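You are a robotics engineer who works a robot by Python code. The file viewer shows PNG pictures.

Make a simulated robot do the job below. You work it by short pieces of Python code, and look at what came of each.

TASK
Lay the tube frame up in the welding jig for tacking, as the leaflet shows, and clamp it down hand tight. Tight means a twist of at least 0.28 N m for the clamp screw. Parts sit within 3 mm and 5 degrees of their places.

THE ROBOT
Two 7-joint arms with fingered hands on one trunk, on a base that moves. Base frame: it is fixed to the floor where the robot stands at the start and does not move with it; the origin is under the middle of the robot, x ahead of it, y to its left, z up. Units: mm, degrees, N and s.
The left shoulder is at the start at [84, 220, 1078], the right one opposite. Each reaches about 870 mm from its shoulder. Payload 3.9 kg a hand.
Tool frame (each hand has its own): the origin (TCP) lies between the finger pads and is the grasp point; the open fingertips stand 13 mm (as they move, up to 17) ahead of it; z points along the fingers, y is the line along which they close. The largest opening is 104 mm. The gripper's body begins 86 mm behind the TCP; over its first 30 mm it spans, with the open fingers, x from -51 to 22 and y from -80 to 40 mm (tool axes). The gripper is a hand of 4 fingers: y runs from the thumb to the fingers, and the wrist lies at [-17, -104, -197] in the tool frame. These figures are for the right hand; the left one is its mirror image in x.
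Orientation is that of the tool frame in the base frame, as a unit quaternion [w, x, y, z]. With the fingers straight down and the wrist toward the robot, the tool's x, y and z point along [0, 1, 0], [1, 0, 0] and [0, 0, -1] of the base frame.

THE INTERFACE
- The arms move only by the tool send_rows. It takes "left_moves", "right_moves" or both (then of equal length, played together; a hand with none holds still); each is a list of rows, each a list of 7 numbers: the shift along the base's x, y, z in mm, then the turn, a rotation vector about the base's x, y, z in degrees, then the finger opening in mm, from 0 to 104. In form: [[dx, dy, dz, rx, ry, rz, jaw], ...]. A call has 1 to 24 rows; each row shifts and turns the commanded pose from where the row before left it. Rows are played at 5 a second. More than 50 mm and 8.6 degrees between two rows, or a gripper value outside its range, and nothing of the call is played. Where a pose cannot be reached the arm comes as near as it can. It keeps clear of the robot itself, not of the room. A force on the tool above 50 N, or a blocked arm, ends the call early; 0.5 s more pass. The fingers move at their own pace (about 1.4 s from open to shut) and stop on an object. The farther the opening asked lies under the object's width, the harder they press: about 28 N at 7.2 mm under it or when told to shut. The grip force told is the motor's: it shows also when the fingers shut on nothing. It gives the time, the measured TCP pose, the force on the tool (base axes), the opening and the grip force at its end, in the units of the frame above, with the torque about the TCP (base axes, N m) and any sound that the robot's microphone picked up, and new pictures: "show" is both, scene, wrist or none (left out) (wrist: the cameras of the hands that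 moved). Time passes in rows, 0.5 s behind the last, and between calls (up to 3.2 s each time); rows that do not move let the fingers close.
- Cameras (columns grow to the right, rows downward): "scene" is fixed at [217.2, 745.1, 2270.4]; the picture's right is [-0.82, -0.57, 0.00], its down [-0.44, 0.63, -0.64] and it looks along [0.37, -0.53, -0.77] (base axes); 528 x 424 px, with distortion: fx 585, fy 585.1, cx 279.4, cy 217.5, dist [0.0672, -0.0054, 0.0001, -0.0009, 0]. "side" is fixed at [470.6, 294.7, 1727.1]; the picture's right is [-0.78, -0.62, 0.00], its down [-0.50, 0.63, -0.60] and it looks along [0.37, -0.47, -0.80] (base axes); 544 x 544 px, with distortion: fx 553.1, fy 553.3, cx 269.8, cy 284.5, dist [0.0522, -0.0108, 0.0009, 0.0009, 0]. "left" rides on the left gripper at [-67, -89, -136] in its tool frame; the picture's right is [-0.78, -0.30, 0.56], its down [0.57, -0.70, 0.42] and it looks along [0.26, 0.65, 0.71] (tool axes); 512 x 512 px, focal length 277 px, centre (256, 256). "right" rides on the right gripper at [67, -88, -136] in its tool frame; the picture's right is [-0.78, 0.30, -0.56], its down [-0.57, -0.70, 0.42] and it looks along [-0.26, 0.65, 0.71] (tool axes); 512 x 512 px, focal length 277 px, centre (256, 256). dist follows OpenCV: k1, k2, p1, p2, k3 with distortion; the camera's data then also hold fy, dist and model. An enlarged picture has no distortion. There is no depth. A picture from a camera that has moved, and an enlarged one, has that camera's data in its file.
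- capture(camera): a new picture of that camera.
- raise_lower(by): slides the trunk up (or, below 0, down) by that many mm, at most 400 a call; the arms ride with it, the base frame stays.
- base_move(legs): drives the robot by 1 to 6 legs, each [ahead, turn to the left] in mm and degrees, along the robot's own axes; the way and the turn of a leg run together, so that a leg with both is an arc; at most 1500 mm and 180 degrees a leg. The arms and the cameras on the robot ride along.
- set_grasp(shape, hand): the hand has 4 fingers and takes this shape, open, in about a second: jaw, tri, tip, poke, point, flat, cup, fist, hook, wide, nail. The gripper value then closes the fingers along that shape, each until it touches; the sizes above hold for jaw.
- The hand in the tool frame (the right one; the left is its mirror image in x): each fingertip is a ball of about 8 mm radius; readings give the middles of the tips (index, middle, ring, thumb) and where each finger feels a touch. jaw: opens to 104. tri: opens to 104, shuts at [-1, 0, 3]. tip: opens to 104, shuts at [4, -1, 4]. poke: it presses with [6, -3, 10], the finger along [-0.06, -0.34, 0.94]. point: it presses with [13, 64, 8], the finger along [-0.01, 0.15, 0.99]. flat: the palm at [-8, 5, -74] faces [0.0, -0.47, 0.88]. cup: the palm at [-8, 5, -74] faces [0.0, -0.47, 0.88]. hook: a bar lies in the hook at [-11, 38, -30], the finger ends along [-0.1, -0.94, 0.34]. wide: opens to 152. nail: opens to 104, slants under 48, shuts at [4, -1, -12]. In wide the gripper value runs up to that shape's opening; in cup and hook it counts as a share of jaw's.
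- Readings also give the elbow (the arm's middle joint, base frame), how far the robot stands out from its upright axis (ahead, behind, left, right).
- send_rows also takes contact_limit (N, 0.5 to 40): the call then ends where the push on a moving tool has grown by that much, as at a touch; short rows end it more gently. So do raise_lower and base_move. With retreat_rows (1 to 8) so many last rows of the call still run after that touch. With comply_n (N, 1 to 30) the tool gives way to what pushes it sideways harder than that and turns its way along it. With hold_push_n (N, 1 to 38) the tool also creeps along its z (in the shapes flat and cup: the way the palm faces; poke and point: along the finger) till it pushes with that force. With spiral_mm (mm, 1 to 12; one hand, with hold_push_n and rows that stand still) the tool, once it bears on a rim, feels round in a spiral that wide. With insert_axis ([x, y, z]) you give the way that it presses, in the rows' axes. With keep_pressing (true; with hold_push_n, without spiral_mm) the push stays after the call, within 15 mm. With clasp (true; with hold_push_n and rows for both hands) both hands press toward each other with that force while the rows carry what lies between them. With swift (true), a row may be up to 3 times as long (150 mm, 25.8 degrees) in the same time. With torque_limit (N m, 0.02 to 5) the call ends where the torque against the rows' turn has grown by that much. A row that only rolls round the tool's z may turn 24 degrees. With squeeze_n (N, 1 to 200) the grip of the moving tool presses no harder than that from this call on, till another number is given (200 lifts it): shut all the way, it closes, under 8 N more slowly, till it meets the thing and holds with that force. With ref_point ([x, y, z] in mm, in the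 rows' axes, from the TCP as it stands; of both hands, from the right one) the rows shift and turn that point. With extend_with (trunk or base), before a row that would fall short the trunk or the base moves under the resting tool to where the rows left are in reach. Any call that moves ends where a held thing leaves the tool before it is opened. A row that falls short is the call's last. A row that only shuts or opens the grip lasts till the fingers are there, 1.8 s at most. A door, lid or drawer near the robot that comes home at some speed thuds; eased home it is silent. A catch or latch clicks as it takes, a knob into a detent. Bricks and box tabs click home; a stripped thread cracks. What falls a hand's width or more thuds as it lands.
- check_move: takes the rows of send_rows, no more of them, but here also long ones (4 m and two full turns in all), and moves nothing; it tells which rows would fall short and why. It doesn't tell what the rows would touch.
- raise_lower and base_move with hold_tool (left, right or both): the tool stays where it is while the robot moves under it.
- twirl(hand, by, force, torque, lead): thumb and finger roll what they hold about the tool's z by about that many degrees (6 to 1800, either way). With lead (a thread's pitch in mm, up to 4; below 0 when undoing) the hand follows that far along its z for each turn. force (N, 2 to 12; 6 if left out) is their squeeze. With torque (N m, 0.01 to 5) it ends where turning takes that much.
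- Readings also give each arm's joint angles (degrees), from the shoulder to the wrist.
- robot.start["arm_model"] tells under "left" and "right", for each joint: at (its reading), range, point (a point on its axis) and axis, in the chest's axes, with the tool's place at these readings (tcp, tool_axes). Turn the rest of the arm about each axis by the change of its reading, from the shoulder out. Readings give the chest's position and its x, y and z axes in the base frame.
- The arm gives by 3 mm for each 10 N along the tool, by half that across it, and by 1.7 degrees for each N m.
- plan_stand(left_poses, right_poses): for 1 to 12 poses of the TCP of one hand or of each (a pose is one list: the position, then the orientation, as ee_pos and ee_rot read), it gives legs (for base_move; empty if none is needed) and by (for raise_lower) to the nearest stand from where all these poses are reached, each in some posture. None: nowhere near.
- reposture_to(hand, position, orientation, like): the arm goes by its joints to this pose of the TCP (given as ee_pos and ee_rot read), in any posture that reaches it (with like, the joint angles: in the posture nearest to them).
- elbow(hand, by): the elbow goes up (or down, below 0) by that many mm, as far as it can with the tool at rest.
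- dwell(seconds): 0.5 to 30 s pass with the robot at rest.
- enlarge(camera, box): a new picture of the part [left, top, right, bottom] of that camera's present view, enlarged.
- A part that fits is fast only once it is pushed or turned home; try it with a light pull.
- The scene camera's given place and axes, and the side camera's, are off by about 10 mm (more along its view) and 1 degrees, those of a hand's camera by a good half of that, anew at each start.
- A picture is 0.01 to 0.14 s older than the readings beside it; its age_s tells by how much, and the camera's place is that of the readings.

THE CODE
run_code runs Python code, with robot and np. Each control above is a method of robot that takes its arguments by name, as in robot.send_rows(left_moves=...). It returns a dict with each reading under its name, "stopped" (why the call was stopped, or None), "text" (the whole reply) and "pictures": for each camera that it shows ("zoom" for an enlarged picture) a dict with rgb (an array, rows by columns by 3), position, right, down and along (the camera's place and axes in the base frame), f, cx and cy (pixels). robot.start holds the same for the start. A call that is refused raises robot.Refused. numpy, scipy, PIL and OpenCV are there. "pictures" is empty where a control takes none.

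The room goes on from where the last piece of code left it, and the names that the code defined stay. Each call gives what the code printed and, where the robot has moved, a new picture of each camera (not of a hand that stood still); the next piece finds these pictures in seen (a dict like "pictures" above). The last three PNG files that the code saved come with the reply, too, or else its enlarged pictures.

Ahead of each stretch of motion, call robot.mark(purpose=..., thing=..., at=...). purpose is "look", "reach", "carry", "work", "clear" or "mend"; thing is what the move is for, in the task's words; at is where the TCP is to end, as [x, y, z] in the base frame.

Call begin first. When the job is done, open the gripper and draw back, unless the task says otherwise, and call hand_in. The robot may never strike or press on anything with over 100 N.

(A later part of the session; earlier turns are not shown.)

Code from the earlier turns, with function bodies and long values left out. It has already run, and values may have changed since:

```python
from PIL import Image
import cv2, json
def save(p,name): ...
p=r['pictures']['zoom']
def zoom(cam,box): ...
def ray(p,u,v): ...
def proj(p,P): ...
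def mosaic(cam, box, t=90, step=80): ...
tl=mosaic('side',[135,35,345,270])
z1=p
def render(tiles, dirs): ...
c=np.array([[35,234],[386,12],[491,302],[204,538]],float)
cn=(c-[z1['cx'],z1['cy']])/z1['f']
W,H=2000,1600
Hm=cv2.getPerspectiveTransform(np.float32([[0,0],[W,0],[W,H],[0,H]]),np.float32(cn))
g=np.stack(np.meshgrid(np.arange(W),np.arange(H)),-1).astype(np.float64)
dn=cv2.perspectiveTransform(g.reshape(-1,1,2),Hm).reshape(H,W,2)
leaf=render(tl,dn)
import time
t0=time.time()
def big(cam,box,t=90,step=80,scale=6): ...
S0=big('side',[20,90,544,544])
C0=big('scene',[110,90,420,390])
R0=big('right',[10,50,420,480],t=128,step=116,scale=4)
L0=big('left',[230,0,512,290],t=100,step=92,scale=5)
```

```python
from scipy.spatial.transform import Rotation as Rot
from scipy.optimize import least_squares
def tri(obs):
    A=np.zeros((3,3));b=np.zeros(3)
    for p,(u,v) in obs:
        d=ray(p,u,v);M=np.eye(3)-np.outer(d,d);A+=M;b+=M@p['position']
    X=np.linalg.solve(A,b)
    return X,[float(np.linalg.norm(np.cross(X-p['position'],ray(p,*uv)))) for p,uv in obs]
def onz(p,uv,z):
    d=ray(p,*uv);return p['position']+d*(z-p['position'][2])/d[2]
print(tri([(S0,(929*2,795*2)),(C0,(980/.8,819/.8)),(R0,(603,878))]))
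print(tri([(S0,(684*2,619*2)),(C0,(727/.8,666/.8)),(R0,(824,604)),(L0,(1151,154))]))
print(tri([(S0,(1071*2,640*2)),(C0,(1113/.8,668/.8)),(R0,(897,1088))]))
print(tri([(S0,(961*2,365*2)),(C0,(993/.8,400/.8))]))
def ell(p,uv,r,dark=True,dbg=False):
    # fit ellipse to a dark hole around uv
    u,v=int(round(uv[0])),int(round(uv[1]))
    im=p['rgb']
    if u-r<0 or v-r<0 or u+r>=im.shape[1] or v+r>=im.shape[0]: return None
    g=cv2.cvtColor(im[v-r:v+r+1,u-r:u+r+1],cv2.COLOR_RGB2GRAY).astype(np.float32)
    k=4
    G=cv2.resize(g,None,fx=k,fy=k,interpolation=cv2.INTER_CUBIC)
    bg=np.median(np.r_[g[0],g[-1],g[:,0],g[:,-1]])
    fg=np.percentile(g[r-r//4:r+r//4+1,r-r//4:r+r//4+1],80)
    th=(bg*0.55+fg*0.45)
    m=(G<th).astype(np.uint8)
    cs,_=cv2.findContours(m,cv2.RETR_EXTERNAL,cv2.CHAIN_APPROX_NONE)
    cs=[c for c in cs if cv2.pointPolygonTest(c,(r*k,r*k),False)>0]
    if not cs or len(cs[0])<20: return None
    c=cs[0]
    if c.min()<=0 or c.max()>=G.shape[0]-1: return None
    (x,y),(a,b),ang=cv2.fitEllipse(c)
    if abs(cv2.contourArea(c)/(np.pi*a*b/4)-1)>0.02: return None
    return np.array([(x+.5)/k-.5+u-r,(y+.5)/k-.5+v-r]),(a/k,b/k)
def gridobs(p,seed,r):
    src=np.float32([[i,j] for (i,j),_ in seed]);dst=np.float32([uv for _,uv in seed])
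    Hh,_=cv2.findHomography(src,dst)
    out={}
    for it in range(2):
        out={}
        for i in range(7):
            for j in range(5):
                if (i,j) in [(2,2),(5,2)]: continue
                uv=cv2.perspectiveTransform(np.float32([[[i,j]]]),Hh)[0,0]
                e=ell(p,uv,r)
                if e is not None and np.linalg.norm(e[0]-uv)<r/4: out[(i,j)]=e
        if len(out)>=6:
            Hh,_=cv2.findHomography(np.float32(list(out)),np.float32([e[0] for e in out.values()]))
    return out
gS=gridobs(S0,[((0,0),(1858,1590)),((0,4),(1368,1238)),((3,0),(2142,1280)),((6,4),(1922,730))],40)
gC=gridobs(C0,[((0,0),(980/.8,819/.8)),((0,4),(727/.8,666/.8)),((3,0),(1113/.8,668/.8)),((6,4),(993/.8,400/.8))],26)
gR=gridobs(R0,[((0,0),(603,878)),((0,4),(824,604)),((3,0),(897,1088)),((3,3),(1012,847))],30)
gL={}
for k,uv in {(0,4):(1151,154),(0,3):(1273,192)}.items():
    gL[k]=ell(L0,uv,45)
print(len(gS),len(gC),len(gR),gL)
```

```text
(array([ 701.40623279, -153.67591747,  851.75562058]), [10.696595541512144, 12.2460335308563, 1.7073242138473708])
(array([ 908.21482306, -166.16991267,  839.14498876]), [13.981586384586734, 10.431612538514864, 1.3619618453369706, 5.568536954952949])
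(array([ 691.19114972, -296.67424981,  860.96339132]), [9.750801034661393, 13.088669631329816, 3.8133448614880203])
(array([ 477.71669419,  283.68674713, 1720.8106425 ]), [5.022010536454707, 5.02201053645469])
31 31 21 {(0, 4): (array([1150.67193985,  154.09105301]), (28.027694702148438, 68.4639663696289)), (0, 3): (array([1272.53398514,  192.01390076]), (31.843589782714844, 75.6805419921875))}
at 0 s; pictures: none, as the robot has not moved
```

```python
CAMS=['side','scene','left','right']
CAL={c:np.zeros(6) for c in CAMS}
def corr(p,c):
    B=np.stack([p['right'],p['down'],p['along']],1).astype(float)
    U,_,Vt=np.linalg.svd(B);B=U@Vt
    B2=B@Rot.from_rotvec(np.radians(c[:3])).as_matrix()
    q=dict(p);q['position']=p['position']+B@c[3:6];q['right'],q['down'],q['along']=B2.T
    return q
S0['cam']='side';C0['cam']='scene';R0['cam']='right';L0['cam']='left'
def K(p): return corr(p,CAL[p['cam']]+p.get('own',0))
VIEWS={'S0':S0,'C0':C0,'R0':R0,'L0':L0}
GOBS={'S0':{k:v[0] for k,v in gS.items()},'C0':{k:v[0] for k,v in gC.items()},'R0':{k:v[0] for k,v in gR.items()},'L0':{k:v[0] for k,v in gL.items()}}
def pt(s=None,c=None,r=None,l=None):
    o={}
    if s:o['S0']=np.array(s)*2+.5
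    if c:o['C0']=np.array(c)/.8
    if r:o['R0']=np.array(r,float)
    if l:o['L0']=np.array(l,float)
    return o
PTS={
'p00':pt((773,972),(841,980),(248,624),(1132,760)),
'p01':pt((706,917),(774,937),(347,555),(1003,669)),
'p02':pt((643,866),(708,894),(433,494),(894,592)),
'p03':pt((581,816),(644,853),(507,442),(801,526)),
'p10':pt((831,910),(891,923),(374,714),(1341,626)),
'p11':pt((764,858),(825,881),(461,639),(1189,543)),
'p12':pt((700,809),(759,840),(536,574),(1060,473)),
'p13':pt((639,762),(696,799),(603,517),(952,414)),
'g1':pt((611,1050),(690,1064),(141,460),(748,930)),
'g2':pt((429,639),(467,701)),
'g3':pt((1285,288),(1331,306),(1474,1386)),
'g4':pt((1387,342),None,(1464,1559)),
'b1':pt((1181,336),(1222,361),(1364,1242)),
'b2':pt((1130,184),(1165,198)),
'nut':pt((262,1107),(371,1121),(25,39),(205,962)),
'lfTL':pt((357,142),(393,210),(1272,99)),
'lfB':pt((391,404),(394,467),None,(711,43)),
'rk':pt((779,1051),(849,1057),(126,661),(1107,936)),
'blk':pt((388,722),(447,776),(561,299),(517,436)),
'jA1':pt((938,872),(993,887),(471,888)),
'jA5':pt((609,625),(652,677),(805,527),(975,213)),
}
JIG=np.array([700,-154,850,0,50.])
def hole(i,j,J=None):
    J=JIG if J is None else J
    a=np.radians(J[3]);ex=np.array([np.cos(a),np.sin(a),0]);ey=np.array([-np.sin(a),np.cos(a),0])
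    return J[:3]+ex*j*J[4]-ey*i*J[4]
PX={}
def BA(fixpitch=None,verbose=True,extra=None):
    global JIG
    names=list(PTS)
    hv=[v for v in VIEWS if VIEWS[v]['cam'] in('left','right')]
    x0=[CAL[c] for c in CAMS]+[JIG]+[PX[n] if n in PX else tri([(K(VIEWS[v]),uv) for v,uv in PTS[n].items()])[0] for n in names]+[VIEWS[v].get('own',np.zeros(6)) for v in hv]
    x0=np.concatenate(x0)
    def f(x,det=False):
        cal={c:x[6*i:6*i+6] for i,c in enumerate(CAMS)};J=x[24:29];P=x[29:29+3*len(names)].reshape(-1,3)
        own=dict(zip(hv,x[29+3*len(names):].reshape(-1,6)))
        V={v:corr(p,cal[p['cam']]+own.get(v,0)) for v,p in VIEWS.items()}
        r=[];D={}
        for v,o in GOBS.items():
            if not o: continue
            e=proj(V[v],np.array([hole(*k,J) for k in o]))-np.array(list(o.values()))
            r.append(e.ravel()/0.7);D[v]=np.sqrt((e**2).mean())
        for n,X in zip(names,P):
            for v,uv in PTS[n].items():
                e=proj(V[v],X)-uv;r.append(e/1.5);D[n+v]=np.linalg.norm(e)
        pins=[X[2] for n,X in zip(names,P) if n[0]=='p' and len(n)==3]
        r.append((np.array(pins)-np.mean(pins))/.2)
        gs=[X[2] for n,X in zip(names,P) if n in('g1','g2','g3','g4')]
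        r.append((np.array(gs)-np.mean(gs))/.3)
        for c in CAMS:
            s=np.array([.6,.6,.6,6,6,12]) if c in('side','scene') else np.array([.35,.35,.35,3.5,3.5,3.5])
            r.append(cal[c]/s)
        for v in hv: r.append(own[v]/np.array([.06,.06,.06,.5,.5,.5]))
        if fixpitch: r.append([(J[4]-fixpitch)/.005])
        if extra: r.append(extra(cal,J,dict(zip(names,P))))
        if det: return cal,J,P,own,D
        return np.concatenate(r)
    s=least_squares(f,x0,loss='soft_l1',f_scale=2,x_scale='jac')
    cal,J,P,own,D=f(s.x,True)
    for c in CAMS: CAL[c]=cal[c].copy()
    for v in hv: VIEWS[v]['own']=own[v].copy()
    JIG=J.copy();PX.update(zip(names,P))
    cov=np.linalg.pinv(s.jac.T@s.jac);sd=np.sqrt(np.diag(cov))
    if verbose:
        print('cost',s.cost,'JIG',JIG.round(2),'sd',sd[24:29].round(2))
        for i,c in enumerate(CAMS):print(c,CAL[c].round(2),sd[6*i:6*i+6].round(2))
        print({k:round(float(v),1) for k,v in D.items() if v>2.5 or k in VIEWS})
        for v in hv: print(v,own[v].round(2))
np.set_printoptions(suppress=True,linewidth=160)
BA()
for n,X in PX.items():print(n,X.round(1))
```

```text
cost 146.92081632699947 JIG [ 704.24 -152.27  838.91   -3.     50.42] sd [3.06 2.99 4.25 0.21 0.38]
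side [-0.01 -0.31  0.59 -7.84  1.49  0.69] [0.05 0.13 0.17 2.68 2.52 4.36]
scene [-0.21  0.23  0.38  1.91  2.72 -3.74] [0.07 0.14 0.17 3.67 2.95 9.48]
left [-0.15  0.35 -0.29  2.96 -1.22  0.06] [0.16 0.17 0.18 2.59 2.49 2.49]
right [-0.15 -0.29 -0.04  0.23 -0.78 -1.87] [0.15 0.14 0.16 2.49 2.72 2.64]
{'S0': 0.1, 'C0': 0.1, 'R0': 0.2, 'L0': 0.2, 'p01S0': 2.6, 'p01R0': 2.6, 'p02R0': 2.7, 'p03R0': 4.1, 'p12R0': 2.5, 'rkC0': 3.2, 'blkR0': 63.2, 'blkL0': 3.1, 'jA5R0': 6.4}
R0 [-0.   -0.01 -0.    0.   -0.02 -0.04]
L0 [-0.    0.01 -0.01  0.06 -0.02  0.  ]
p00 [706.8  -0.6 848.4]
p01 [757.   -3.3 848.4]
p02 [807.   -6.  848.4]
p03 [857.3  -8.7 848.3]
p10 [704.1 -51.1 848.4]
p11 [754.3 -53.7 848.4]
p12 [804.5 -56.1 848.4]
p13 [854.5 -58.9 848.4]
g1 [759.2  81.7 816.8]
g2 [1040.3  -57.4  816.8]
g3 [ 745.4 -706.4  816.8]
g4 [ 656.8 -700.4  816.8]
b1 [ 783.1 -609.   818.7]
b2 [ 901.8 -734.1  822.5]
nut [878.5 227.3 843.2]
lfTL [1177.7 -194.  1074. ]
lfB [1219.4 -196.3  808.9]
rk [683.1  25.3 821.7]
blk [991.2  18.5 856.4]
jA1 [ 672.  -115.2  835.5]
jA5 [ 941.8 -129.5  838.1]
at 0 s; pictures: none, as the robot has not moved
```

```python
PTS['blk'].pop('R0');PTS['jA5'].pop('R0');PTS.pop('jA1');PTS['rk'].pop('C0')
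BA(fixpitch=50)
for n,X in PX.items():print(n,X.round(1))
from PIL import ImageDraw
def ortho(p,z,x0,x1,y0,y1,s=2,grid=50,cal=True):
    # picture: up = +x, left = +y
    q=K(p) if cal else p
    xs=x1-(np.arange(int((x1-x0)*s)))/s; ys=y1-(np.arange(int((y1-y0)*s)))/s
    Y,X=np.meshgrid(ys,xs)
    uv=proj(q,np.stack([X,Y,np.full_like(X,z)],-1)).astype(np.float32)
    im=Image.fromarray(cv2.remap(p['rgb'],uv[...,0],uv[...,1],cv2.INTER_CUBIC))
    if grid:
        d=ImageDraw.Draw(im)
        for x in range(int(np.ceil(x0/grid)*grid),int(x1),grid):
            d.text((2,(x1-x)*s-5),str(x),fill=(0,255,255))
            for y in range(int(np.ceil(y0/grid)*grid),int(y1),grid):
                u,v=(y1-y)*s,(x1-x)*s
                d.line([u-3,v,u+3,v],fill=(0,255,255));d.line([u,v-3,u,v+3],fill=(0,255,255))
        for y in range(int(np.ceil(y0/grid)*grid),int(y1),grid): d.text(((y1-y)*s-10,2),str(y),fill=(0,255,255))
    return im
ortho(S0,835,600,1300,-820,250,1.6).save('o1.png')
```

```text
cost 29.302611168175048 JIG [ 702.48 -150.42  842.78   -3.03   50.  ] sd [2.62 2.67 2.61 0.21 0.  ]
side [-0.01 -0.29  0.62 -6.97  2.24  4.48] [0.05 0.13 0.17 2.56 2.48 2.72]
scene [-0.21  0.24  0.4   3.03  3.16  6.09] [0.07 0.14 0.17 3.58 2.96 2.94]
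left [-0.08  0.25 -0.26  3.74 -2.13 -0.87] [0.16 0.17 0.18 2.72 2.37 2.45]
right [-0.2  -0.29 -0.03 -0.84 -2.4  -2.47] [0.15 0.14 0.16 2.34 2.68 2.64]
{'S0': 0.1, 'C0': 0.1, 'R0': 0.2, 'L0': 0.2, 'p01S0': 2.5, 'p01R0': 2.6, 'p02R0': 2.7, 'p03R0': 4.2, 'p12R0': 2.5}
R0 [-0.01 -0.01 -0.   -0.02 -0.05 -0.05]
L0 [-0.    0.01 -0.01  0.07 -0.04 -0.02]
p00 [705.1  -0.  852.2]
p01 [754.9  -2.8 852.1]
p02 [804.5  -5.5 852.2]
p03 [854.4  -8.2 852.1]
p10 [702.4 -50.1 852.1]
p11 [752.2 -52.7 852.1]
p12 [802.  -55.2 852.1]
p13 [851.6 -57.9 852.1]
g1 [757.1  81.5 820.8]
g2 [1035.8  -56.5  820.8]
g3 [ 743.  -699.9  820.8]
g4 [ 655.2 -694.   820.8]
b1 [ 780.4 -603.3  822.8]
b2 [ 898.1 -727.3  826.6]
nut [875.5 225.9 847. ]
lfTL [1172.2 -192.2 1075.7]
lfB [1212.6 -193.8  814. ]
rk [681.6  25.6 826. ]
blk [986.2  19.5 862.1]
jA1 [ 672.  -115.2  835.5]
jA5 [ 937.2 -127.3  842.9]
at 0 s; pictures: o1.png
```

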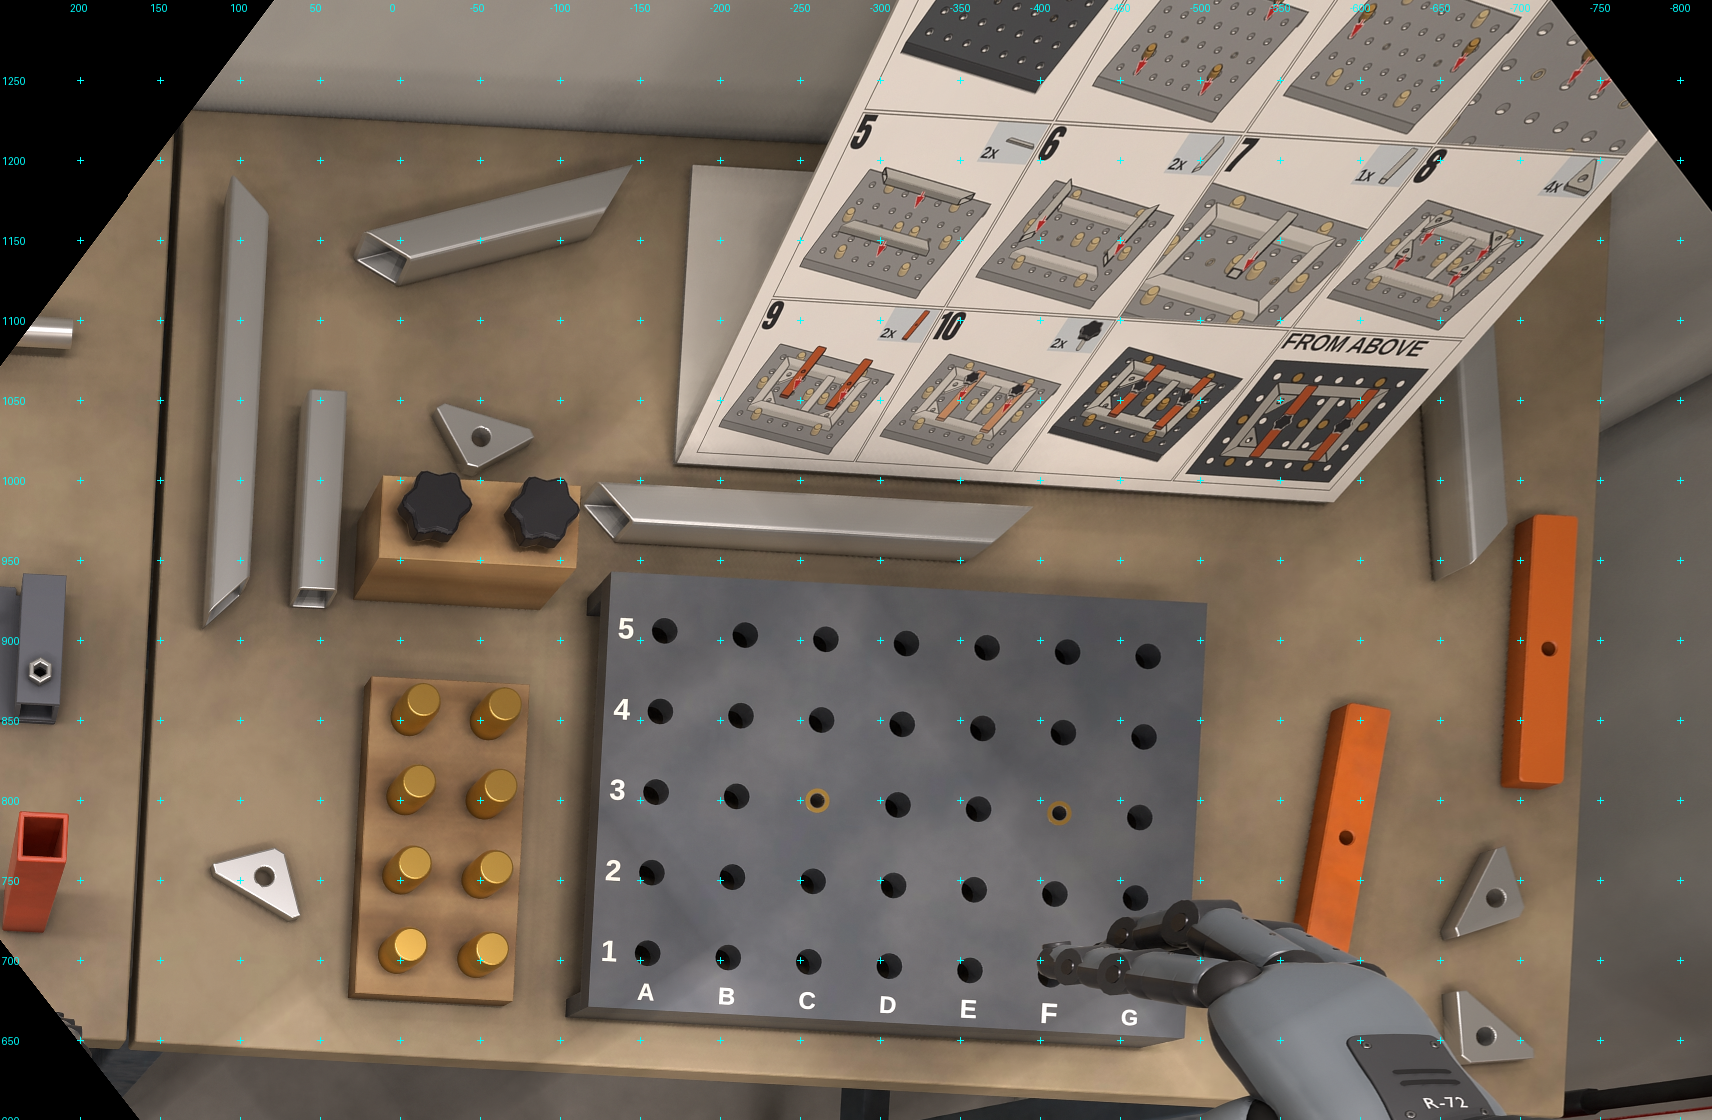

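```python
a=zoom('scene',[260,156,528,424]);save(a,'a.png')
ortho(S0,837,880,1220,-160,150,4,grid=20).save('o2.png')
ortho(S0,852,660,900,-100,130,5,grid=20).save('o3.png')
print(a['rgb'].shape)
qd=[0,.7071,.7071,0]
for pos in ([1160,-60,830],[1050,100,830],[985,-250,830],[1020,-680,830],[700,-200,860]):
    print(pos,robot.plan_stand(left_poses=[pos+qd])['text'],'|',robot.plan_stand(right_poses=[pos+qd])['text'])
```

```text
(425, 528, 3)
[1160, -60, 830] legs: [[0.0, -15.9], [546.0, 0.0], [0.0, 15.9]]
by: 0.0 | legs: [[0.0, -9.5], [456.2, 0.0], [0.0, 24.5]]
by: 0.0
[1050, 100, 830] legs: [[375.0, 0.0]]
by: 0.0 | legs: [[0.0, 21.8], [403.9, 0.0], [0.0, -21.8]]
by: 0.0
[985, -250, 830] legs: [[0.0, -31.0], [437.3, 0.0], [0.0, 31.0]]
by: 0.0 | legs: [[300.0, 0.0]]
by: 0.0
[1020, -680, 830] legs: [[0.0, -36.9], [750.0, 0.0], [0.0, 36.9]]
by: 0.0 | legs: [[0.0, -18.4], [474.3, 0.0], [0.0, 18.4]]
by: 0.0
[700, -200, 860] legs: [[0.0, -26.6], [167.7, 0.0], [0.0, 26.6]]
by: 0.0 | legs: []
by: 0.0
at 0 s; pictures: scene, side, a.png, o2.png, o3.png
```

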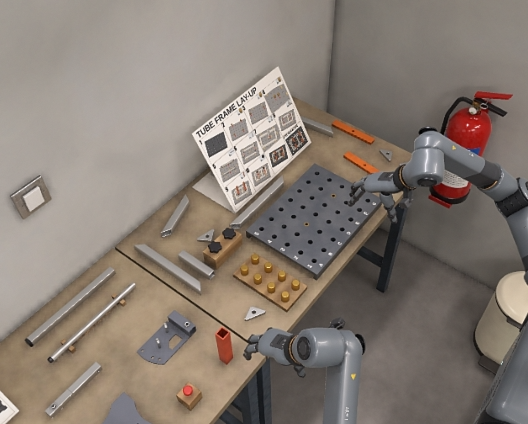

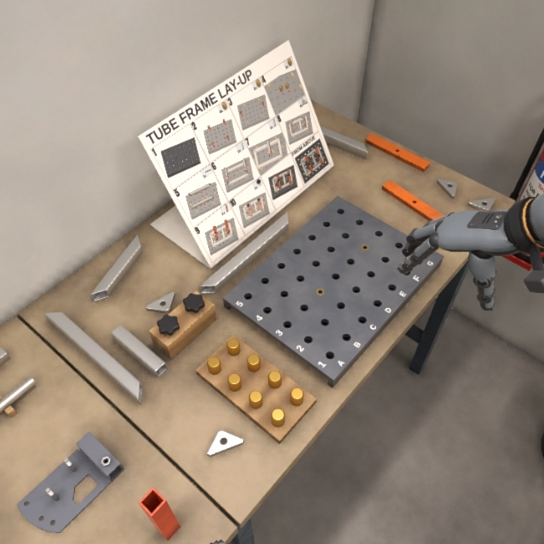

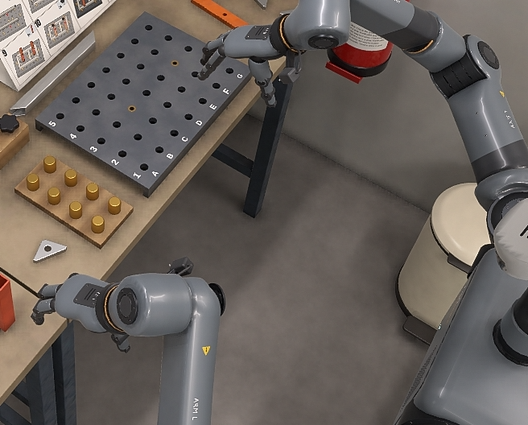

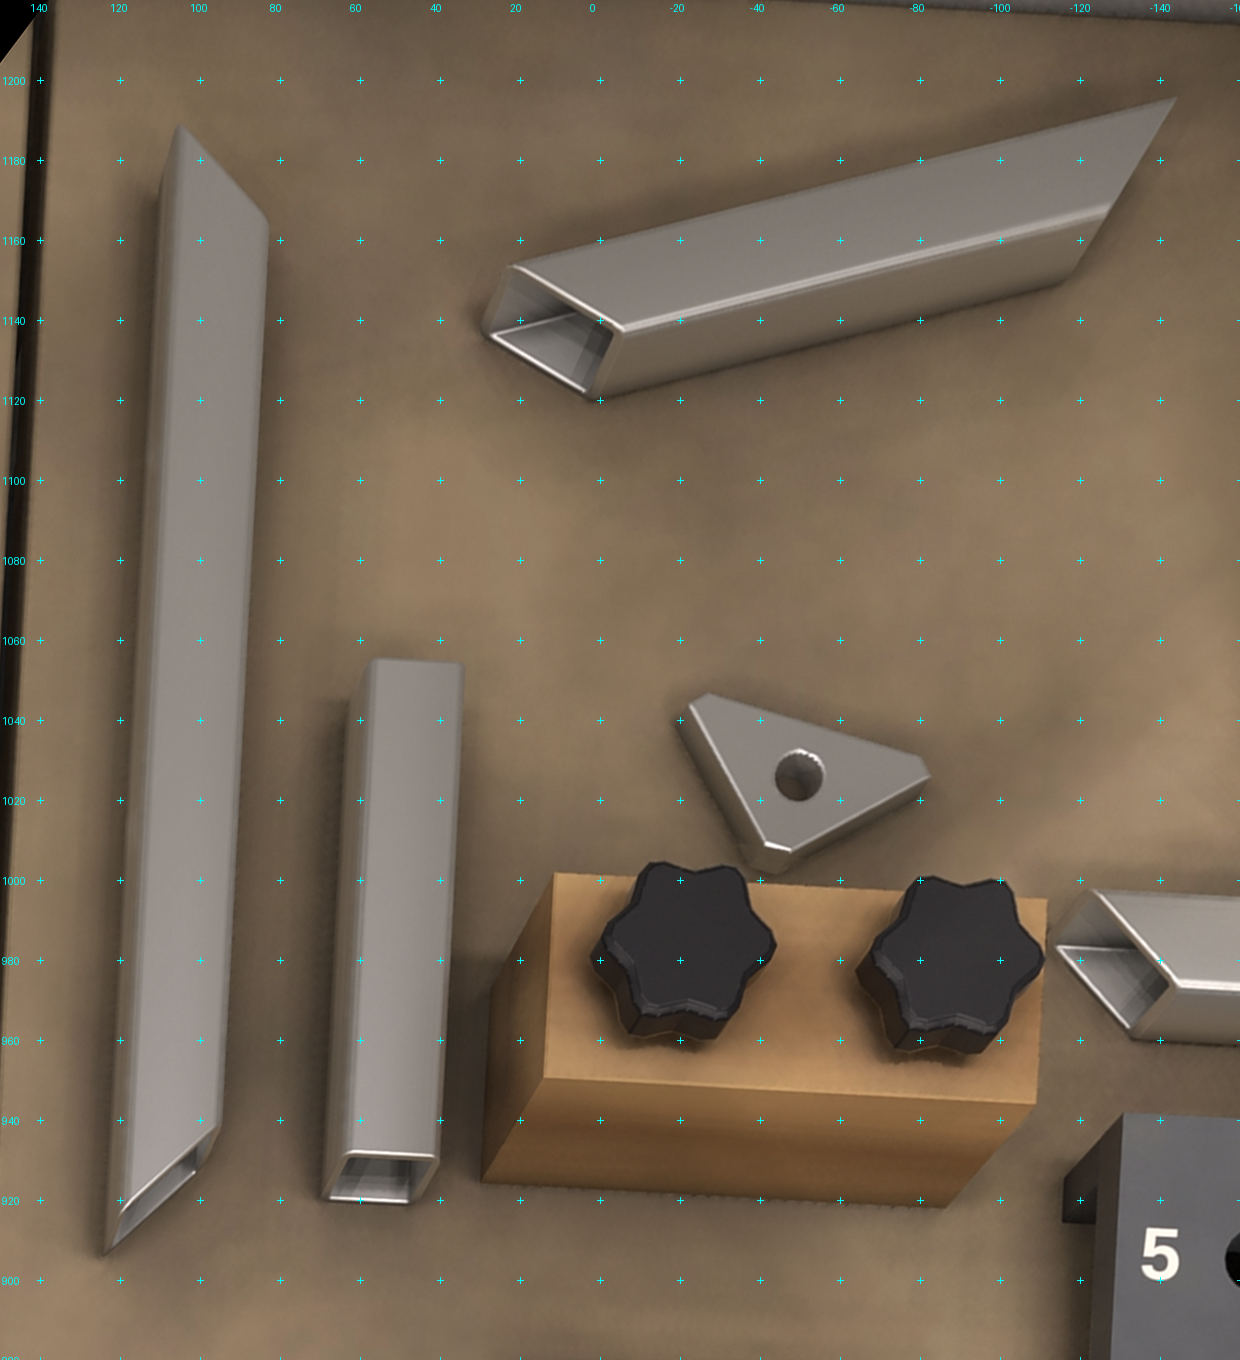

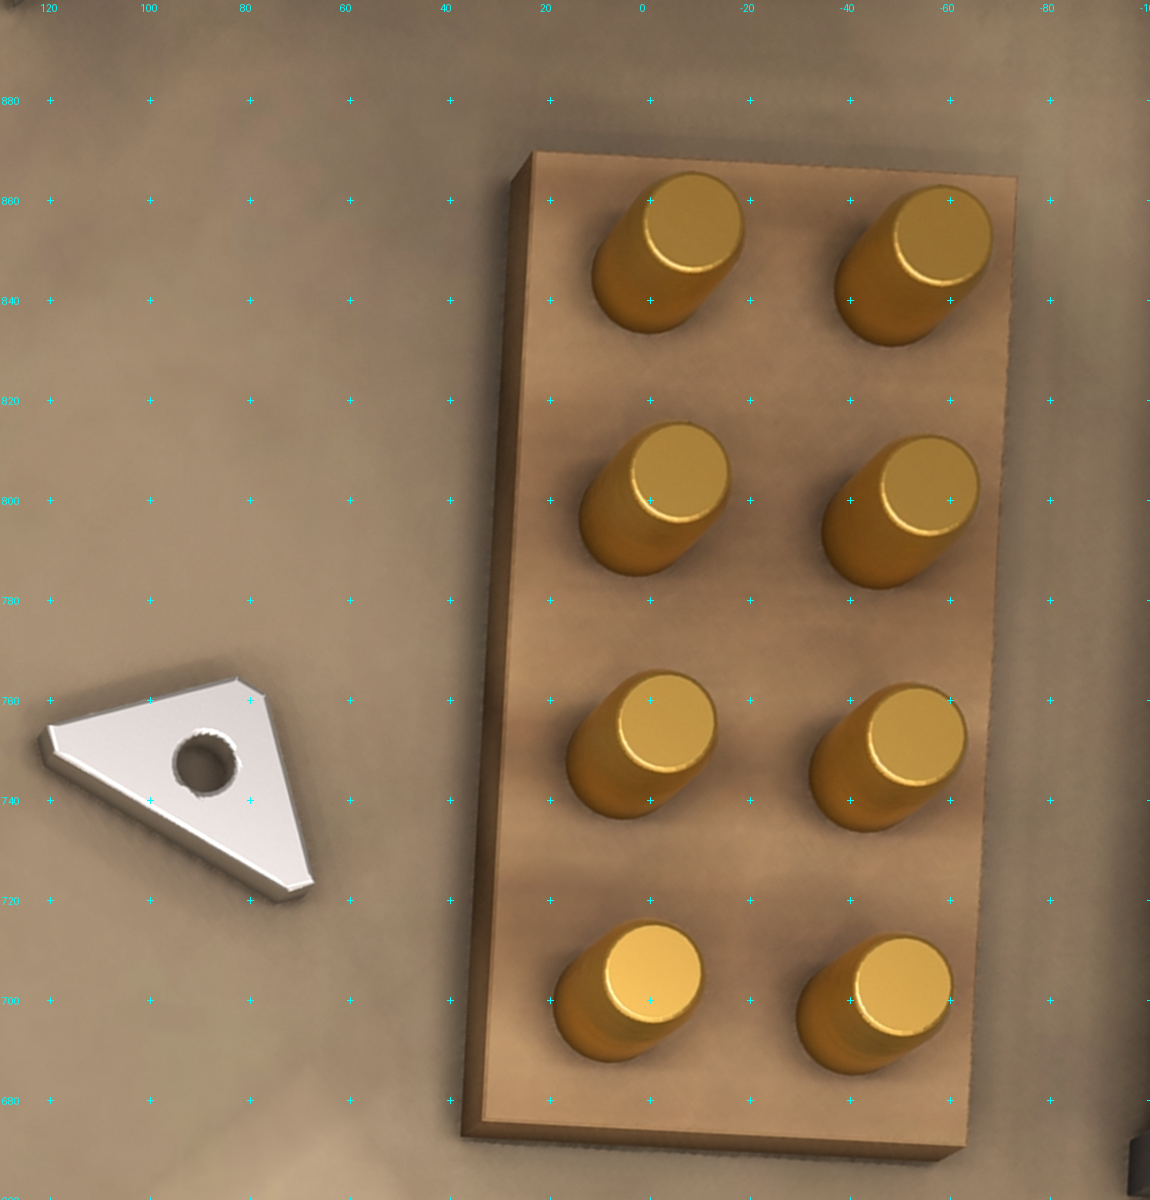

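```python
AM=robot.start['arm_model']
def FK(h,q,full=False):
    m=AM[h];R=np.eye(3);t=np.zeros(3);P=[];A=[]
    for i in range(7):
        a=np.array(m['axis'][i]);a=a/np.linalg.norm(a);p=np.array(m['point'][i])
        P.append(R@p+t);A.append(R@a)
        Ri=Rot.from_rotvec(a*np.radians(q[i]-m['at'][i])).as_matrix()
        t=R@(p-Ri@p)+t;R=R@Ri
    pos=R@np.array(m['tcp'])+t;Rt=R@np.array(m['tool_axes']).T
    return (pos,Rt,np.array(P),np.array(A)) if full else (pos,Rt)
R_DOWN=np.array([[0,1,0],[1,0,0],[0,0,-1.]]).T
def Rz(a): return Rot.from_euler('z',a,degrees=True).as_matrix()
def Ry(a): return Rot.from_euler('y',a,degrees=True).as_matrix()
def Rx(a): return Rot.from_euler('x',a,degrees=True).as_matrix()
def RT(yaw,tilt=0,roll=0): return Rz(yaw)@Ry(-tilt)@Rx(roll)@R_DOWN
def IK(h,pos,R,q0,it=120):
    rg=np.array(AM[h]['range']);q=np.array(q0,float);mid=rg.mean(1);half=(rg[:,1]-rg[:,0])/2
    for k in range(it):
        p,Rt,P,A=FK(h,q,True)
        e=np.r_[pos-p,200*Rot.from_matrix(R@Rt.T).as_rotvec()]
        J=np.r_[np.cross(A,p-P).T,200*A.T]
        n=np.linalg.norm(e);e2=e*min(1,40/max(n,1e-9))
        Jp=J.T@np.linalg.inv(J@J.T+25*np.eye(6))
        z=-((q-mid)/half)**7*0.08
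        dq=Jp@e2+(np.eye(7)-Jp@J)@z*(k<it-15)
        q=np.clip(q+np.degrees(dq),rg[:,0]+1,rg[:,1]-1)
        if n<.05 and np.abs(dq).max()<3e-4:break
    return q,n,np.min(np.minimum(q-rg[:,0],rg[:,1]-q))
def chestpose(st,pos,R):
    Rb=Rz(st[2]);return Rb.T@(np.array(pos,float)-[st[0],st[1],1071+st[3]]),Rb.T@R
q0={h:np.array(AM[h]['at']) for h in AM}
tasks=[('pin',(705,0,845),-45),('pin',(852,-58,845),-45),('B1',(700,-200,860),-45),('F5',(890,-410,860),-45),('G3',(787,-455,860),-45),
('pin0',(705,0,845),0),('G3_0',(787,-455,860),0),('pin45',(705,0,845),45),('G3_45',(787,-455,860),45),
('L1',(987,-260,828),-3),('L1p',(870,-310,858),-3),('L2',(1052,100,828),-93),('L2p',(720,-300,858),-3),('S1',(1160,-50,828),14),('S1p',(790,-430,858),-93),
('S2',(1020,-680,828),90),('S2p',(800,-180,858),87),('X',(990,48,828),-93),('Xp',(795,-330,858),-93),('bar1',(780,-603,820),82),('bar2',(898,-727,820),87),('barp',(797,-255,875),87),('scr',(965,-10,875),0),('scr2',(960,-75,875),0),('F3',(790,-405,900),0)]
for st in [(400,-250,0,0),(400,-250,0,150),(350,-250,0,100)]:
    print(st)
    for n,pos,yaw in tasks:
        s=''
        for h in('left','right'):
            q,e,m=IK(h,*chestpose(st,pos,RT(yaw)),q0[h]);s+=f' {h} e{e:5.0f} m{m:3.0f} {q.round().astype(int)}'.ljust(62)
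        print(n.ljust(6),s)
c=K(dict(a,cam='scene'))
for uv in [(395,425),(490,245)]:print([onz(c,uv,z).round() for z in (900,1000,1100,1150)])
print('bin',onz(c,(398,290),0),onz(c,(405,330),20),'leg',onz(c,(252,215),0),'wall',onz(c,(400,205),0))
```

```text
Xp      left e    0 m 17 [ 51  37 -51 127  74 -74  -5]                right e    0 m 22 [ 117   40 -111  107  -71   93  -10]       
bar1    left e  355 m  1 [ 119  -22  -79    3   94 -114  152]         right e  308 m  1 [   0   55   15   96  -88  100 -171]       
bar2    left e  269 m  1 [ 119  -22  -81    3   89 -110  144]         right e  482 m  1 [  64   53  -44    3  -77  102 -171]       
barp    left e    0 m  3 [ 148   14 -118  112  142  -73  169]         right e  125 m  1 [  49   53  -43  114  -89   70 -171]       
scr     left e    0 m 18 [ 28  66 -27 126  45 -80  52]                right e    0 m 25 [ 105    2  -85   51 -109   72 -105]       
scr2    left e    0 m 17 [ 39  62 -39 127  42 -83  62]                right e    0 m 40 [ 102   17  -85   70 -111   73 -100]       
F3      left e    0 m 21 [109  24 -88 123  68 -87 124]                right e   10 m  1 [  45   89  -31  143 -112   80 -110]       
(400, -250, 0, 150)
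pin     left e   35 m  1 [-43  39   0 143  49 -62 -28]                right e   65 m  1 [  93  -22  -94   50 -109   99  -37]       
pin     left e    0 m 16 [ -3  53 -24 128  47 -57  -3]                right e    0 m  9 [  92  -14  -98   48 -109   90  -51]       
B1      left e   29 m  1 [-17  39 -50 143   2 -69  13]                right e    0 m 27 [ 106    4 -108  103  -98   86  -14]       
F5      left e    0 m 41 [ 47  18 -70  97  25 -63  42]                right e    0 m 31 [  79   55  -96  110 -130   84  -55]       
G3      left e    0 m 36 [ 47  13 -81 105  17 -71  58]                right e    0 m 12 [  70   69  -94  132 -139   90  -48]       
pin0    left e   40 m  1 [-45  65 -22 143 -10 -52  63]                right e    0 m  8 [  99  -15  -97   77 -121   80  -59]       
G3_0    left e    0 m 19 [ 62   2 -91  97  23 -96 110]                right e    0 m  6 [  15   84  -41  138 -150   60 -109]       
pin45   left e    0 m  2 [-35  32 -35 142 -32 -89  81]                right e    0 m 23 [  94    0  -98   92 -134   55  -94]       
G3_45   left e    0 m 11 [  86  -12  -97   80   67 -102  156]         right e    0 m  8 [  97   90 -135  124 -112    7 -164]       
L1      left e    0 m 43 [ 40  25 -63  92  12 -72  70]                right e    0 m 31 [  80   35  -95   83 -133   57  -92]       
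L1p     left e    0 m 27 [ 42  26 -75 111   9 -88  85]                right e    0 m 22 [  74   53  -90  116 -142   71  -83]       
L2      left e   26 m  1 [  78   22  -37    3   89  -90 -123]         right e  507 m  1 [  65  -11  146    3 -163 -114  171]       
L2p     left e    0 m 14 [  17   22  -81  126  -17 -101   80]         right e    0 m  9 [  93   37 -110  135 -142   83  -47]       
S1      left e    0 m 48 [ 51  25 -49  53  25 -55  55]                right e  377 m  1 [  97  -22  -32    3 -111   27 -171]       
S1p     left e    0 m 40 [ 46  18 -68 104  55 -61  -9]                right e    0 m 23 [  87   50 -108  110 -102   92   -8]       
S2      left e  359 m  9 [ 101  -13  -94   51   95 -106  145]         right e  701 m  1 [  27   -4 -146    3   80  114 -152]       
S2p     left e   64 m  1 [  59   33  -83  119   62 -114  171]         right e  126 m  1 [  66   44  -85   99  -90   36 -171]       
X       left e    0 m 32 [ 39  47 -32  66  95 -83 -84]                right e  504 m  1 [ 108  -19   46   11 -163  100  -52]       
Xp      left e    0 m 27 [ 34  32 -59 117  58 -66 -18]                right e    0 m 24 [  93   30 -110   97  -90   91   -4]       
bar1    left e  412 m  1 [  89  -22  -98    7   88 -105  162]         right e  368 m  1 [   0   53   -2   79  -89   83 -171]       
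bar2    left e  314 m  1 [  99  -22  -92    3   89 -105  146]         right e  502 m  1 [  60   39  -50    3  -73   91 -171]       
barp    left e   80 m  1 [  92   21 -101  110   92  -98  171]         right e  161 m  1 [  52   56  -71  106  -90   45 -171]       
scr     left e    0 m 29 [ 14  51 -32 115  24 -68  48]                right e    0 m 14 [  92   -9  -93   39 -117   61 -101]       
scr2    left e    0 m 28 [ 20  47 -41 116  19 -72  56]                right e    0 m 30 [  92    7  -96   61 -120   62  -93]       
F3      left e    0 m 17 [ 69  14 -91 112  30 -98 115]                right e    0 m  3 [  37   80  -54  141 -145   72 -102]       
(350, -250, 0, 100)
pin     left e   30 m  1 [-30  44   4 143  55 -70 -18]                right e   12 m  1 [105 -22 -95  49 -97  96 -43]              
pin     left e    0 m 20 [  8  53 -22 124  55 -64  -2]                right e    0 m 12 [  97  -11  -96   43 -106   90  -60]       
B1      left e   26 m  1 [ -8  27 -42 143  12 -83   7]                right e    0 m 29 [ 111   12 -105  103  -95   86  -24]       
F5      left e    0 m 40 [ 55  17 -65  93  35 -64  37]                right e    0 m 31 [  83   57  -91  103 -124   84  -64]       
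G3      left e    0 m 38 [ 56  15 -76 104  28 -71  55]                right e    0 m 17 [  73   72  -86  127 -131   90  -58]       
pin0    left e   72 m  1 [-35  45 -15 143   6 -69  39]                right e    0 m 15 [ 105   -8  -95   77 -115   78  -66]       
G3_0    left e    0 m 22 [ 74   6 -88  97  34 -93 109]                right e    0 m 11 [  30   86  -44  133 -136   61 -113]       
pin45   left e    0 m  3 [-24  18 -29 141 -31 -99  64]                right e    0 m 30 [  95    7  -92   91 -126   54 -105]       
G3_45   left e    0 m 15 [ 98  -8 -97  78  77 -97 151]                right e   84 m  1 [  25   91  -46  119  -90   33 -171]       
L1      left e    0 m 42 [ 48  24 -60  87  20 -73  65]                right e    0 m 39 [  82   35  -90   75 -125   56 -104]       
L1p     left e    0 m 28 [ 53  28 -72 109  21 -87  84]                right e    0 m 30 [  76   55  -83  110 -134   70  -94]       
L2      left e  133 m  1 [  85   21  -41    3   90  -92 -123]         right e  689 m  1 [ 127  -11   64    3 -163   90  -62]       
L2p     left e    0 m 12 [  46   30  -84  131   11 -103   97]         right e    0 m  9 [  86   52  -96  135 -137   82  -67]       
S1      left e    0 m 27 [ 66  18 -53  29  38 -49  46]                right e  399 m  1 [ 101   -8   38    3 -163   30 -171]       
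S1p     left e    0 m 42 [ 54  19 -63 100  65 -63 -12]                right e    0 m 22 [  94   52 -108  105  -96   93  -17]       
S2      left e  465 m  1 [  88  -22 -114    3   83 -112   76]         right e  589 m  1 [  57   18 -146    3   53  114 -168]       
S2p     left e   38 m  1 [  73   36  -85  115   74 -114  171]         right e  151 m  1 [  60   40  -68   92  -90   51 -171]       
X       left e    0 m 27 [ 53  43 -35  50  96 -88 -87]                right e  568 m  1 [ 111  -18   61   13 -163  107  -57]       
Xp      left e    0 m 32 [ 44  32 -55 112  68 -68 -19]                right e    0 m 23 [ 100   33 -110   92  -85   92  -13]       
bar1    left e  220 m  1 [  98  -22  -93    3   89 -107  152]         right e  352 m  1 [  10   54   -4   76  -88   87 -171]       
bar2    left e  428 m  1 [  95  -22 -107    3   89 -102  118]         right e  487 m  1 [  66   38  -65    3  -63   93 -171]       
barp    left e    0 m  2 [ 133    3 -126  100  133  -67  170]         right e  175 m  1 [  49   50  -55   99  -90   59 -171]       
scr     left e    0 m 35 [ 26  52 -34 109  32 -70  46]                right e    0 m 11 [  94  -12  -87   25 -113   60 -115]       
scr2    left e    0 m 34 [ 33  49 -42 110  28 -74  55]                right e    0 m 30 [  93    7  -91   52 -115   62 -105]       
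F3      left e    0 m 22 [ 80  18 -88 111  41 -93 112]                right e    0 m 10 [  47   80  -53  134 -132   71 -108]       
[array([131.,  71., 900.]), array([ 137.,  120., 1000.]), array([ 143.,  170., 1100.]), array([ 146.,  194., 1150.])]
[array([ 118., -305.,  900.]), array([ 125., -228., 1000.]), array([ 132., -152., 1100.]), array([ 136., -113., 1150.])]
bin [ 211.08986705 -720.96752532    0.        ] [ 151.48048984 -609.74349314   20.        ] leg [ 647.25947053 -710.8384528     0.        ] wall [ 311.8839611 -980.3668578    0.       ]
at 0 s; pictures: none, as the robot has not moved
```

```python
def quat(R):
    x,y,z,w=Rot.from_matrix(R).as_quat();return [w,x,y,z]
def pose(pos,yaw,tilt=0): return [float(v) for v in list(pos)+quat(RT(yaw,tilt))]
qn={h:np.array([44.8,57.6,-9.5,122.4,58.2,-107,44.7]) for h in AM}
def test(st,h,tasks):
    for n,pos,yaw in tasks:
        q,e,m=IK(h,*chestpose(st,pos,RT(yaw)),qn[h]);_,_,P,_=FK(h,q,True)
        print('  ',n.ljust(6),h,f'e{e:5.0f} m{m:3.0f}',q.round().astype(int),'elbow',P[3].round(),'wrist',P[5].round())
pins=[('pin',(705,0,845),-48),('pin',(852,-58,845),-48),('pin',(702,-50,845),-48),('B1',(700,-200,860),-48),('F1',(690,-400,860),-48),('F5',(890,-410,860),-48),('G3',(787,-455,860),-48)]
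for st in [(300,-260,-3,50),(300,-260,-3,150)]:
    print(st);test(st,'left',pins+[('L1',(987,-260,828),-3),('L1p',(870,-310,858),-3),('L2p',(720,-300,858),-3),('S1p',(790,-430,858),-93),('X',(990,48,828),-93),('Xp',(795,-330,858),-93),('scr',(965,-10,875),-3),('F3',(790,-405,900),-3)])
    test(st,'right',[('L1',(987,-260,828),-3),('S2p',(800,-180,858),87),('bar1',(780,-603,820),82),('bar2',(898,-727,820),87),('barp',(797,-255,875),87),('scr',(965,-10,875),30),('F3',(790,-405,900),30),('g4',(655,-694,820),45)])
for st in [(420,-260,-3,50),(440,-260,-3,50)]:
    print(st);test(st,'left',[('L2',(1052,100,828),-93),('S1',(1160,-50,828),14),('S1p',(790,-430,858),-93),('X',(990,48,828),-93),('Xp',(795,-330,858),-93),('L2p',(720,-300,858),-3)])
    test(st,'right',[('S2',(1020,-680,828),90),('S2p',(800,-180,858),87),('L2p',(720,-300,858),-3)])
print(robot.plan_stand(left_poses=[pose(p,y) for n,p,y in pins])['text'])
print(robot.plan_stand(left_poses=[pose((1052,100,828),-93),pose((720,-300,858),-3),pose((870,-310,858),-3),pose((987,-260,828),-3)])['text'])
print(robot.plan_stand(left_poses=[pose((1160,-50,828),14),pose((790,-430,858),-93),pose((990,48,828),-93)],right_poses=[pose((1020,-680,828),90),pose((800,-180,858),87)])['text'])
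e1=dict(zoom('scene',[400,70,528,220]),cam='scene');save(e1,'e1.png')
e2=dict(zoom('right',[300,400,512,512]),cam='right');save(e2,'e2.png')
e3=dict(zoom('side',[400,100,544,300]),cam='side');save(e3,'e3.png')
```

```text
(300, -260, -3, 50)
   pin    left e    0 m  1 [-23  53  13 143  69 -72 -15] elbow [  -3.  457. -158.] wrist [329. 367. -79.]
   pin    left e    0 m 25 [ 15  57 -17 119  66 -68  -7] elbow [ 163.  457. -148.] wrist [479. 316. -79.]
   pin    left e   30 m  1 [-19  51   3 143  59 -74  -7] elbow [  15.  448. -176.] wrist [337. 332. -94.]
   B1     left e   28 m  1 [  3  33 -30 143  30 -89  10] elbow [ 113.  368. -248.] wrist [348. 169. -81.]
   F1     left e    0 m 16 [ 52  30 -71 128  29 -80  55] elbow [ 318.  307. -145.] wrist [335. -34. -64.]
   F5     left e    0 m 45 [ 60  22 -59  90  46 -65  29] elbow [ 346.  258. -118.] wrist [535. -33. -64.]
   G3     left e    0 m 40 [ 60  21 -67 104  37 -71  46] elbow [ 345.  251. -122.] wrist [434. -84. -64.]
   L1     left e    0 m 42 [ 55  28 -56  83  28 -73  61] elbow [ 331.  295. -129.] wrist [582.  53. -96.]
   L1p    left e    0 m 29 [ 58  35 -67 108  30 -86  81] elbow [ 335.  319. -106.] wrist [467.  -3. -66.]
   L2p    left e    0 m  9 [ 61  42 -80 135  28 -98 102] elbow [330. 348. -86.] wrist [317.  -1. -66.]
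   S1p    left e    0 m 46 [ 58  23 -56  97  72 -68 -16] elbow [ 343.  263. -122.] wrist [515. -40. -66.]
   X      left e   38 m 18 [ 70  37 -33  20  91 -95 -98] elbow [358. 320. -33.] wrist [682. 446. -92.]
   Xp     left e    0 m 35 [ 49  36 -48 109  77 -71 -22] elbow [ 310.  340. -134.] wrist [515.  60. -66.]
   scr    left e    0 m 41 [ 33  55 -29 103  42 -72  39] elbow [ 231.  435. -126.] wrist [547. 301. -49.]
   F3     left e    0 m 25 [ 82  27 -82 112  46 -90 103] elbow [378. 248. -10.] wrist [ 392. -102.  -24.]
   L1     right e    0 m 42 [ 61  19 -62  74  29 -73  66] elbow [ 349. -242. -115.] wrist [582.  19. -96.]
   S2p    right e    0 m 41 [ 54  28 -53 103  73 -69 -17] elbow [ 332. -295. -129.] wrist [512.   2. -66.]
   bar1   right e    0 m 34 [ 16  66 -13 103 101 -81 -63] elbow [ 157. -479. -110.] wrist [ 505. -423. -104.]
   bar2   right e    3 m 11 [  68   43  -31   13   90  -99 -109] elbow [ 346. -348.  -28.] wrist [ 635. -537. -103.]
   barp   right e    0 m 33 [ 49  38 -46 111  79 -73 -22] elbow [ 309. -351. -126.] wrist [513. -73. -49.]
   scr    right e   34 m  8 [ 97 -15 -95  27  89 -45  36] elbow [317. -36.  -6.] wrist [568. 207. -54.]
   F3     right e    0 m  9 [ 25  55 -31 135  48 -77  30] elbow [ 203. -442. -142.] wrist [ 418. -190.  -24.]
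   g4     right e    0 m 19 [-28  51  28 125  86 -78 -42] elbow [ -26. -451. -155.] wrist [ 320. -504. -104.]
(300, -260, -3, 150)
   pin    left e    0 m 10 [-25  51  -1 134  59 -60 -22] elbow [ -15.  444. -171.] wrist [ 329.  367. -179.]
   pin    left e    0 m 34 [ 11  51 -24 110  59 -59 -13] elbow [ 148.  437. -181.] wrist [ 479.  316. -179.]
   pin    left e    0 m  7 [-21  53 -11 137  50 -57 -11] elbow [   3.  450. -170.] wrist [ 328.  316. -179.]
   B1     left e    0 m  7 [  2  48 -43 137  25 -64  18] elbow [ 102.  425. -207.] wrist [ 334.  167. -164.]
   F1     left e    0 m 26 [ 37  26 -75 118  15 -71  49] elbow [ 262.  305. -209.] wrist [ 335.  -34. -164.]
   F5     left e    0 m 40 [ 51  17 -62  81  38 -56  26] elbow [ 321.  245. -162.] wrist [ 535.  -33. -164.]
   G3     left e    0 m 39 [ 48  16 -71  95  26 -63  42] elbow [ 308.  242. -179.] wrist [ 434.  -84. -164.]
   L1     left e    0 m 44 [ 48  21 -58  71  20 -62  61] elbow [ 310.  271. -170.] wrist [ 582.   53. -196.]
   L1p    left e    0 m 36 [ 44  27 -66  98  15 -79  76] elbow [ 295.  300. -178.] wrist [ 467.   -3. -166.]
   L2p    left e    0 m 22 [ 33  32 -75 122   2 -93  86] elbow [ 242.  336. -211.] wrist [ 317.   -1. -166.]
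   S1p    left e    0 m 41 [ 50  18 -60  89  66 -61 -24] elbow [ 317.  252. -166.] wrist [ 515.  -40. -166.]
   X      left e 1366 m  1 [ 169   30    0    3  159 -114 -171] elbow [ 98. 188. 328.] wrist [198. 108. 653.]
   Xp     left e    0 m 43 [ 41  32 -53 101  70 -65 -30] elbow [ 286.  329. -174.] wrist [ 515.   60. -166.]
   scr    left e    0 m 49 [ 26  47 -31  95  32 -62  37] elbow [ 215.  412. -171.] wrist [ 547.  301. -149.]
   F3     left e    0 m 25 [ 59  19 -79 103  23 -90  94] elbow [ 340.  243. -133.] wrist [ 392. -102. -124.]
   L1     right e    0 m 35 [ 54  12 -63  61  21 -62  67] elbow [ 326. -216. -156.] wrist [ 582.   19. -196.]
   S2p    right e    0 m 46 [ 46  23 -57  95  66 -63 -25] elbow [ 304. -283. -174.] wrist [ 512.    2. -166.]
   bar1   right e    0 m 38 [ 14  56 -18  94  92 -77 -71] elbow [ 157. -454. -155.] wrist [ 505. -423. -204.]
   bar2   right e 1193 m  1 [ 169  -22  -38    3   90 -104 -171] elbow [ 91.  40. 184.] wrist [205. 298. 397.]
   barp   right e    0 m 40 [ 41  34 -51 104  71 -66 -29] elbow [ 283. -340. -169.] wrist [ 513.  -73. -149.]
   scr    right e  131 m  2 [  83  -21 -103   11   97  -39   24] elbow [298. -36. -74.] wrist [ 590.  138. -168.]
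   F3     right e    0 m 16 [ 16  50 -37 128  34 -67  26] elbow [ 167. -427. -184.] wrist [ 418. -190. -124.]
   g4     right e    0 m 28 [-26  46  16 116  78 -70 -51] elbow [ -25. -431. -181.] wrist [ 320. -504. -204.]
(420, -260, -3, 50)
   L2     left e    0 m 22 [ 51  56 -34  53 104 -93 -89] elbow [287. 418. -66.] wrist [629. 497. -96.]
   S1     left e    0 m 44 [ 47  40 -43  78  29 -71  56] elbow [ 299.  363. -130.] wrist [623. 234. -96.]
   S1p    left e    0 m 24 [ 52  26 -63 120  60 -69   3] elbow [ 323.  289. -147.] wrist [395. -46. -66.]
   X      left e    0 m 29 [ 33  63 -25  85 105 -86 -73] elbow [218. 461. -91.] wrist [570. 442. -96.]
   Xp     left e    0 m 12 [ 38  40 -51 132  64 -73  -7] elbow [ 269.  368. -164.] wrist [395.  54. -66.]
   L2p    left e   38 m  1 [  61   34  -92  143   23 -114  118] elbow [ 337.  312. -107.] wrist [221. -17. -84.]
   S2     right e    0 m 20 [ 56  52 -37  46 103 -95 -93] elbow [ 305. -401.  -59.] wrist [ 643. -491.  -96.]
   S2p    right e    0 m 17 [ 45  34 -58 127  61 -71  -1] elbow [ 298. -332. -157.] wrist [392.  -5. -66.]
   L2p    right e    0 m  3 [-24   0 -67 141 -49 -97  32] elbow [ -35. -191. -270.] wrist [197. -41. -66.]
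(440, -260, -3, 50)
   L2     left e    0 m 24 [ 46  60 -32  63 105 -91 -85] elbow [262. 438. -72.] wrist [609. 496. -96.]
   S1     left e    0 m 42 [ 44  43 -42  84  29 -73  58] elbow [ 286.  376. -135.] wrist [603. 233. -96.]
   S1p    left e    0 m 21 [ 51  26 -64 123  57 -69   6] elbow [ 320.  290. -151.] wrist [375. -47. -66.]
   X      left e    0 m 30 [ 28  65 -21  91 105 -85 -72] elbow [198. 470. -93.] wrist [550. 441. -96.]
   Xp     left e    0 m  8 [ 36  39 -52 136  61 -75  -5] elbow [ 260.  368. -174.] wrist [375.  53. -66.]
   L2p    left e   61 m  1 [  70   33  -97  143   29 -114  128] elbow [357. 296. -71.] wrist [215. -24. -90.]
   S2     right e    0 m 22 [ 50  58 -35  57 106 -93 -89] elbow [ 279. -426.  -66.] wrist [ 623. -492.  -96.]
   S2p    right e    0 m 13 [ 44  34 -59 131  59 -72   1] elbow [ 291. -334. -164.] wrist [372.  -6. -66.]
   L2p    right e    0 m  2 [-31   1 -71 142 -54 -93  31] elbow [ -69. -188. -256.] wrist [177. -42. -66.]
legs: [[0.0, -45.0], [424.3, 0.0], [0.0, 45.0]]
by: 0.0
legs: [[0.0, -9.5], [456.2, 0.0], [0.0, -5.5]]
by: 0.0
legs: [[0.0, -29.7], [604.7, 0.0], [0.0, 29.7]]
by: 0.0
at 0 s; pictures: scene, side, e1.png, e2.png, e3.png
```

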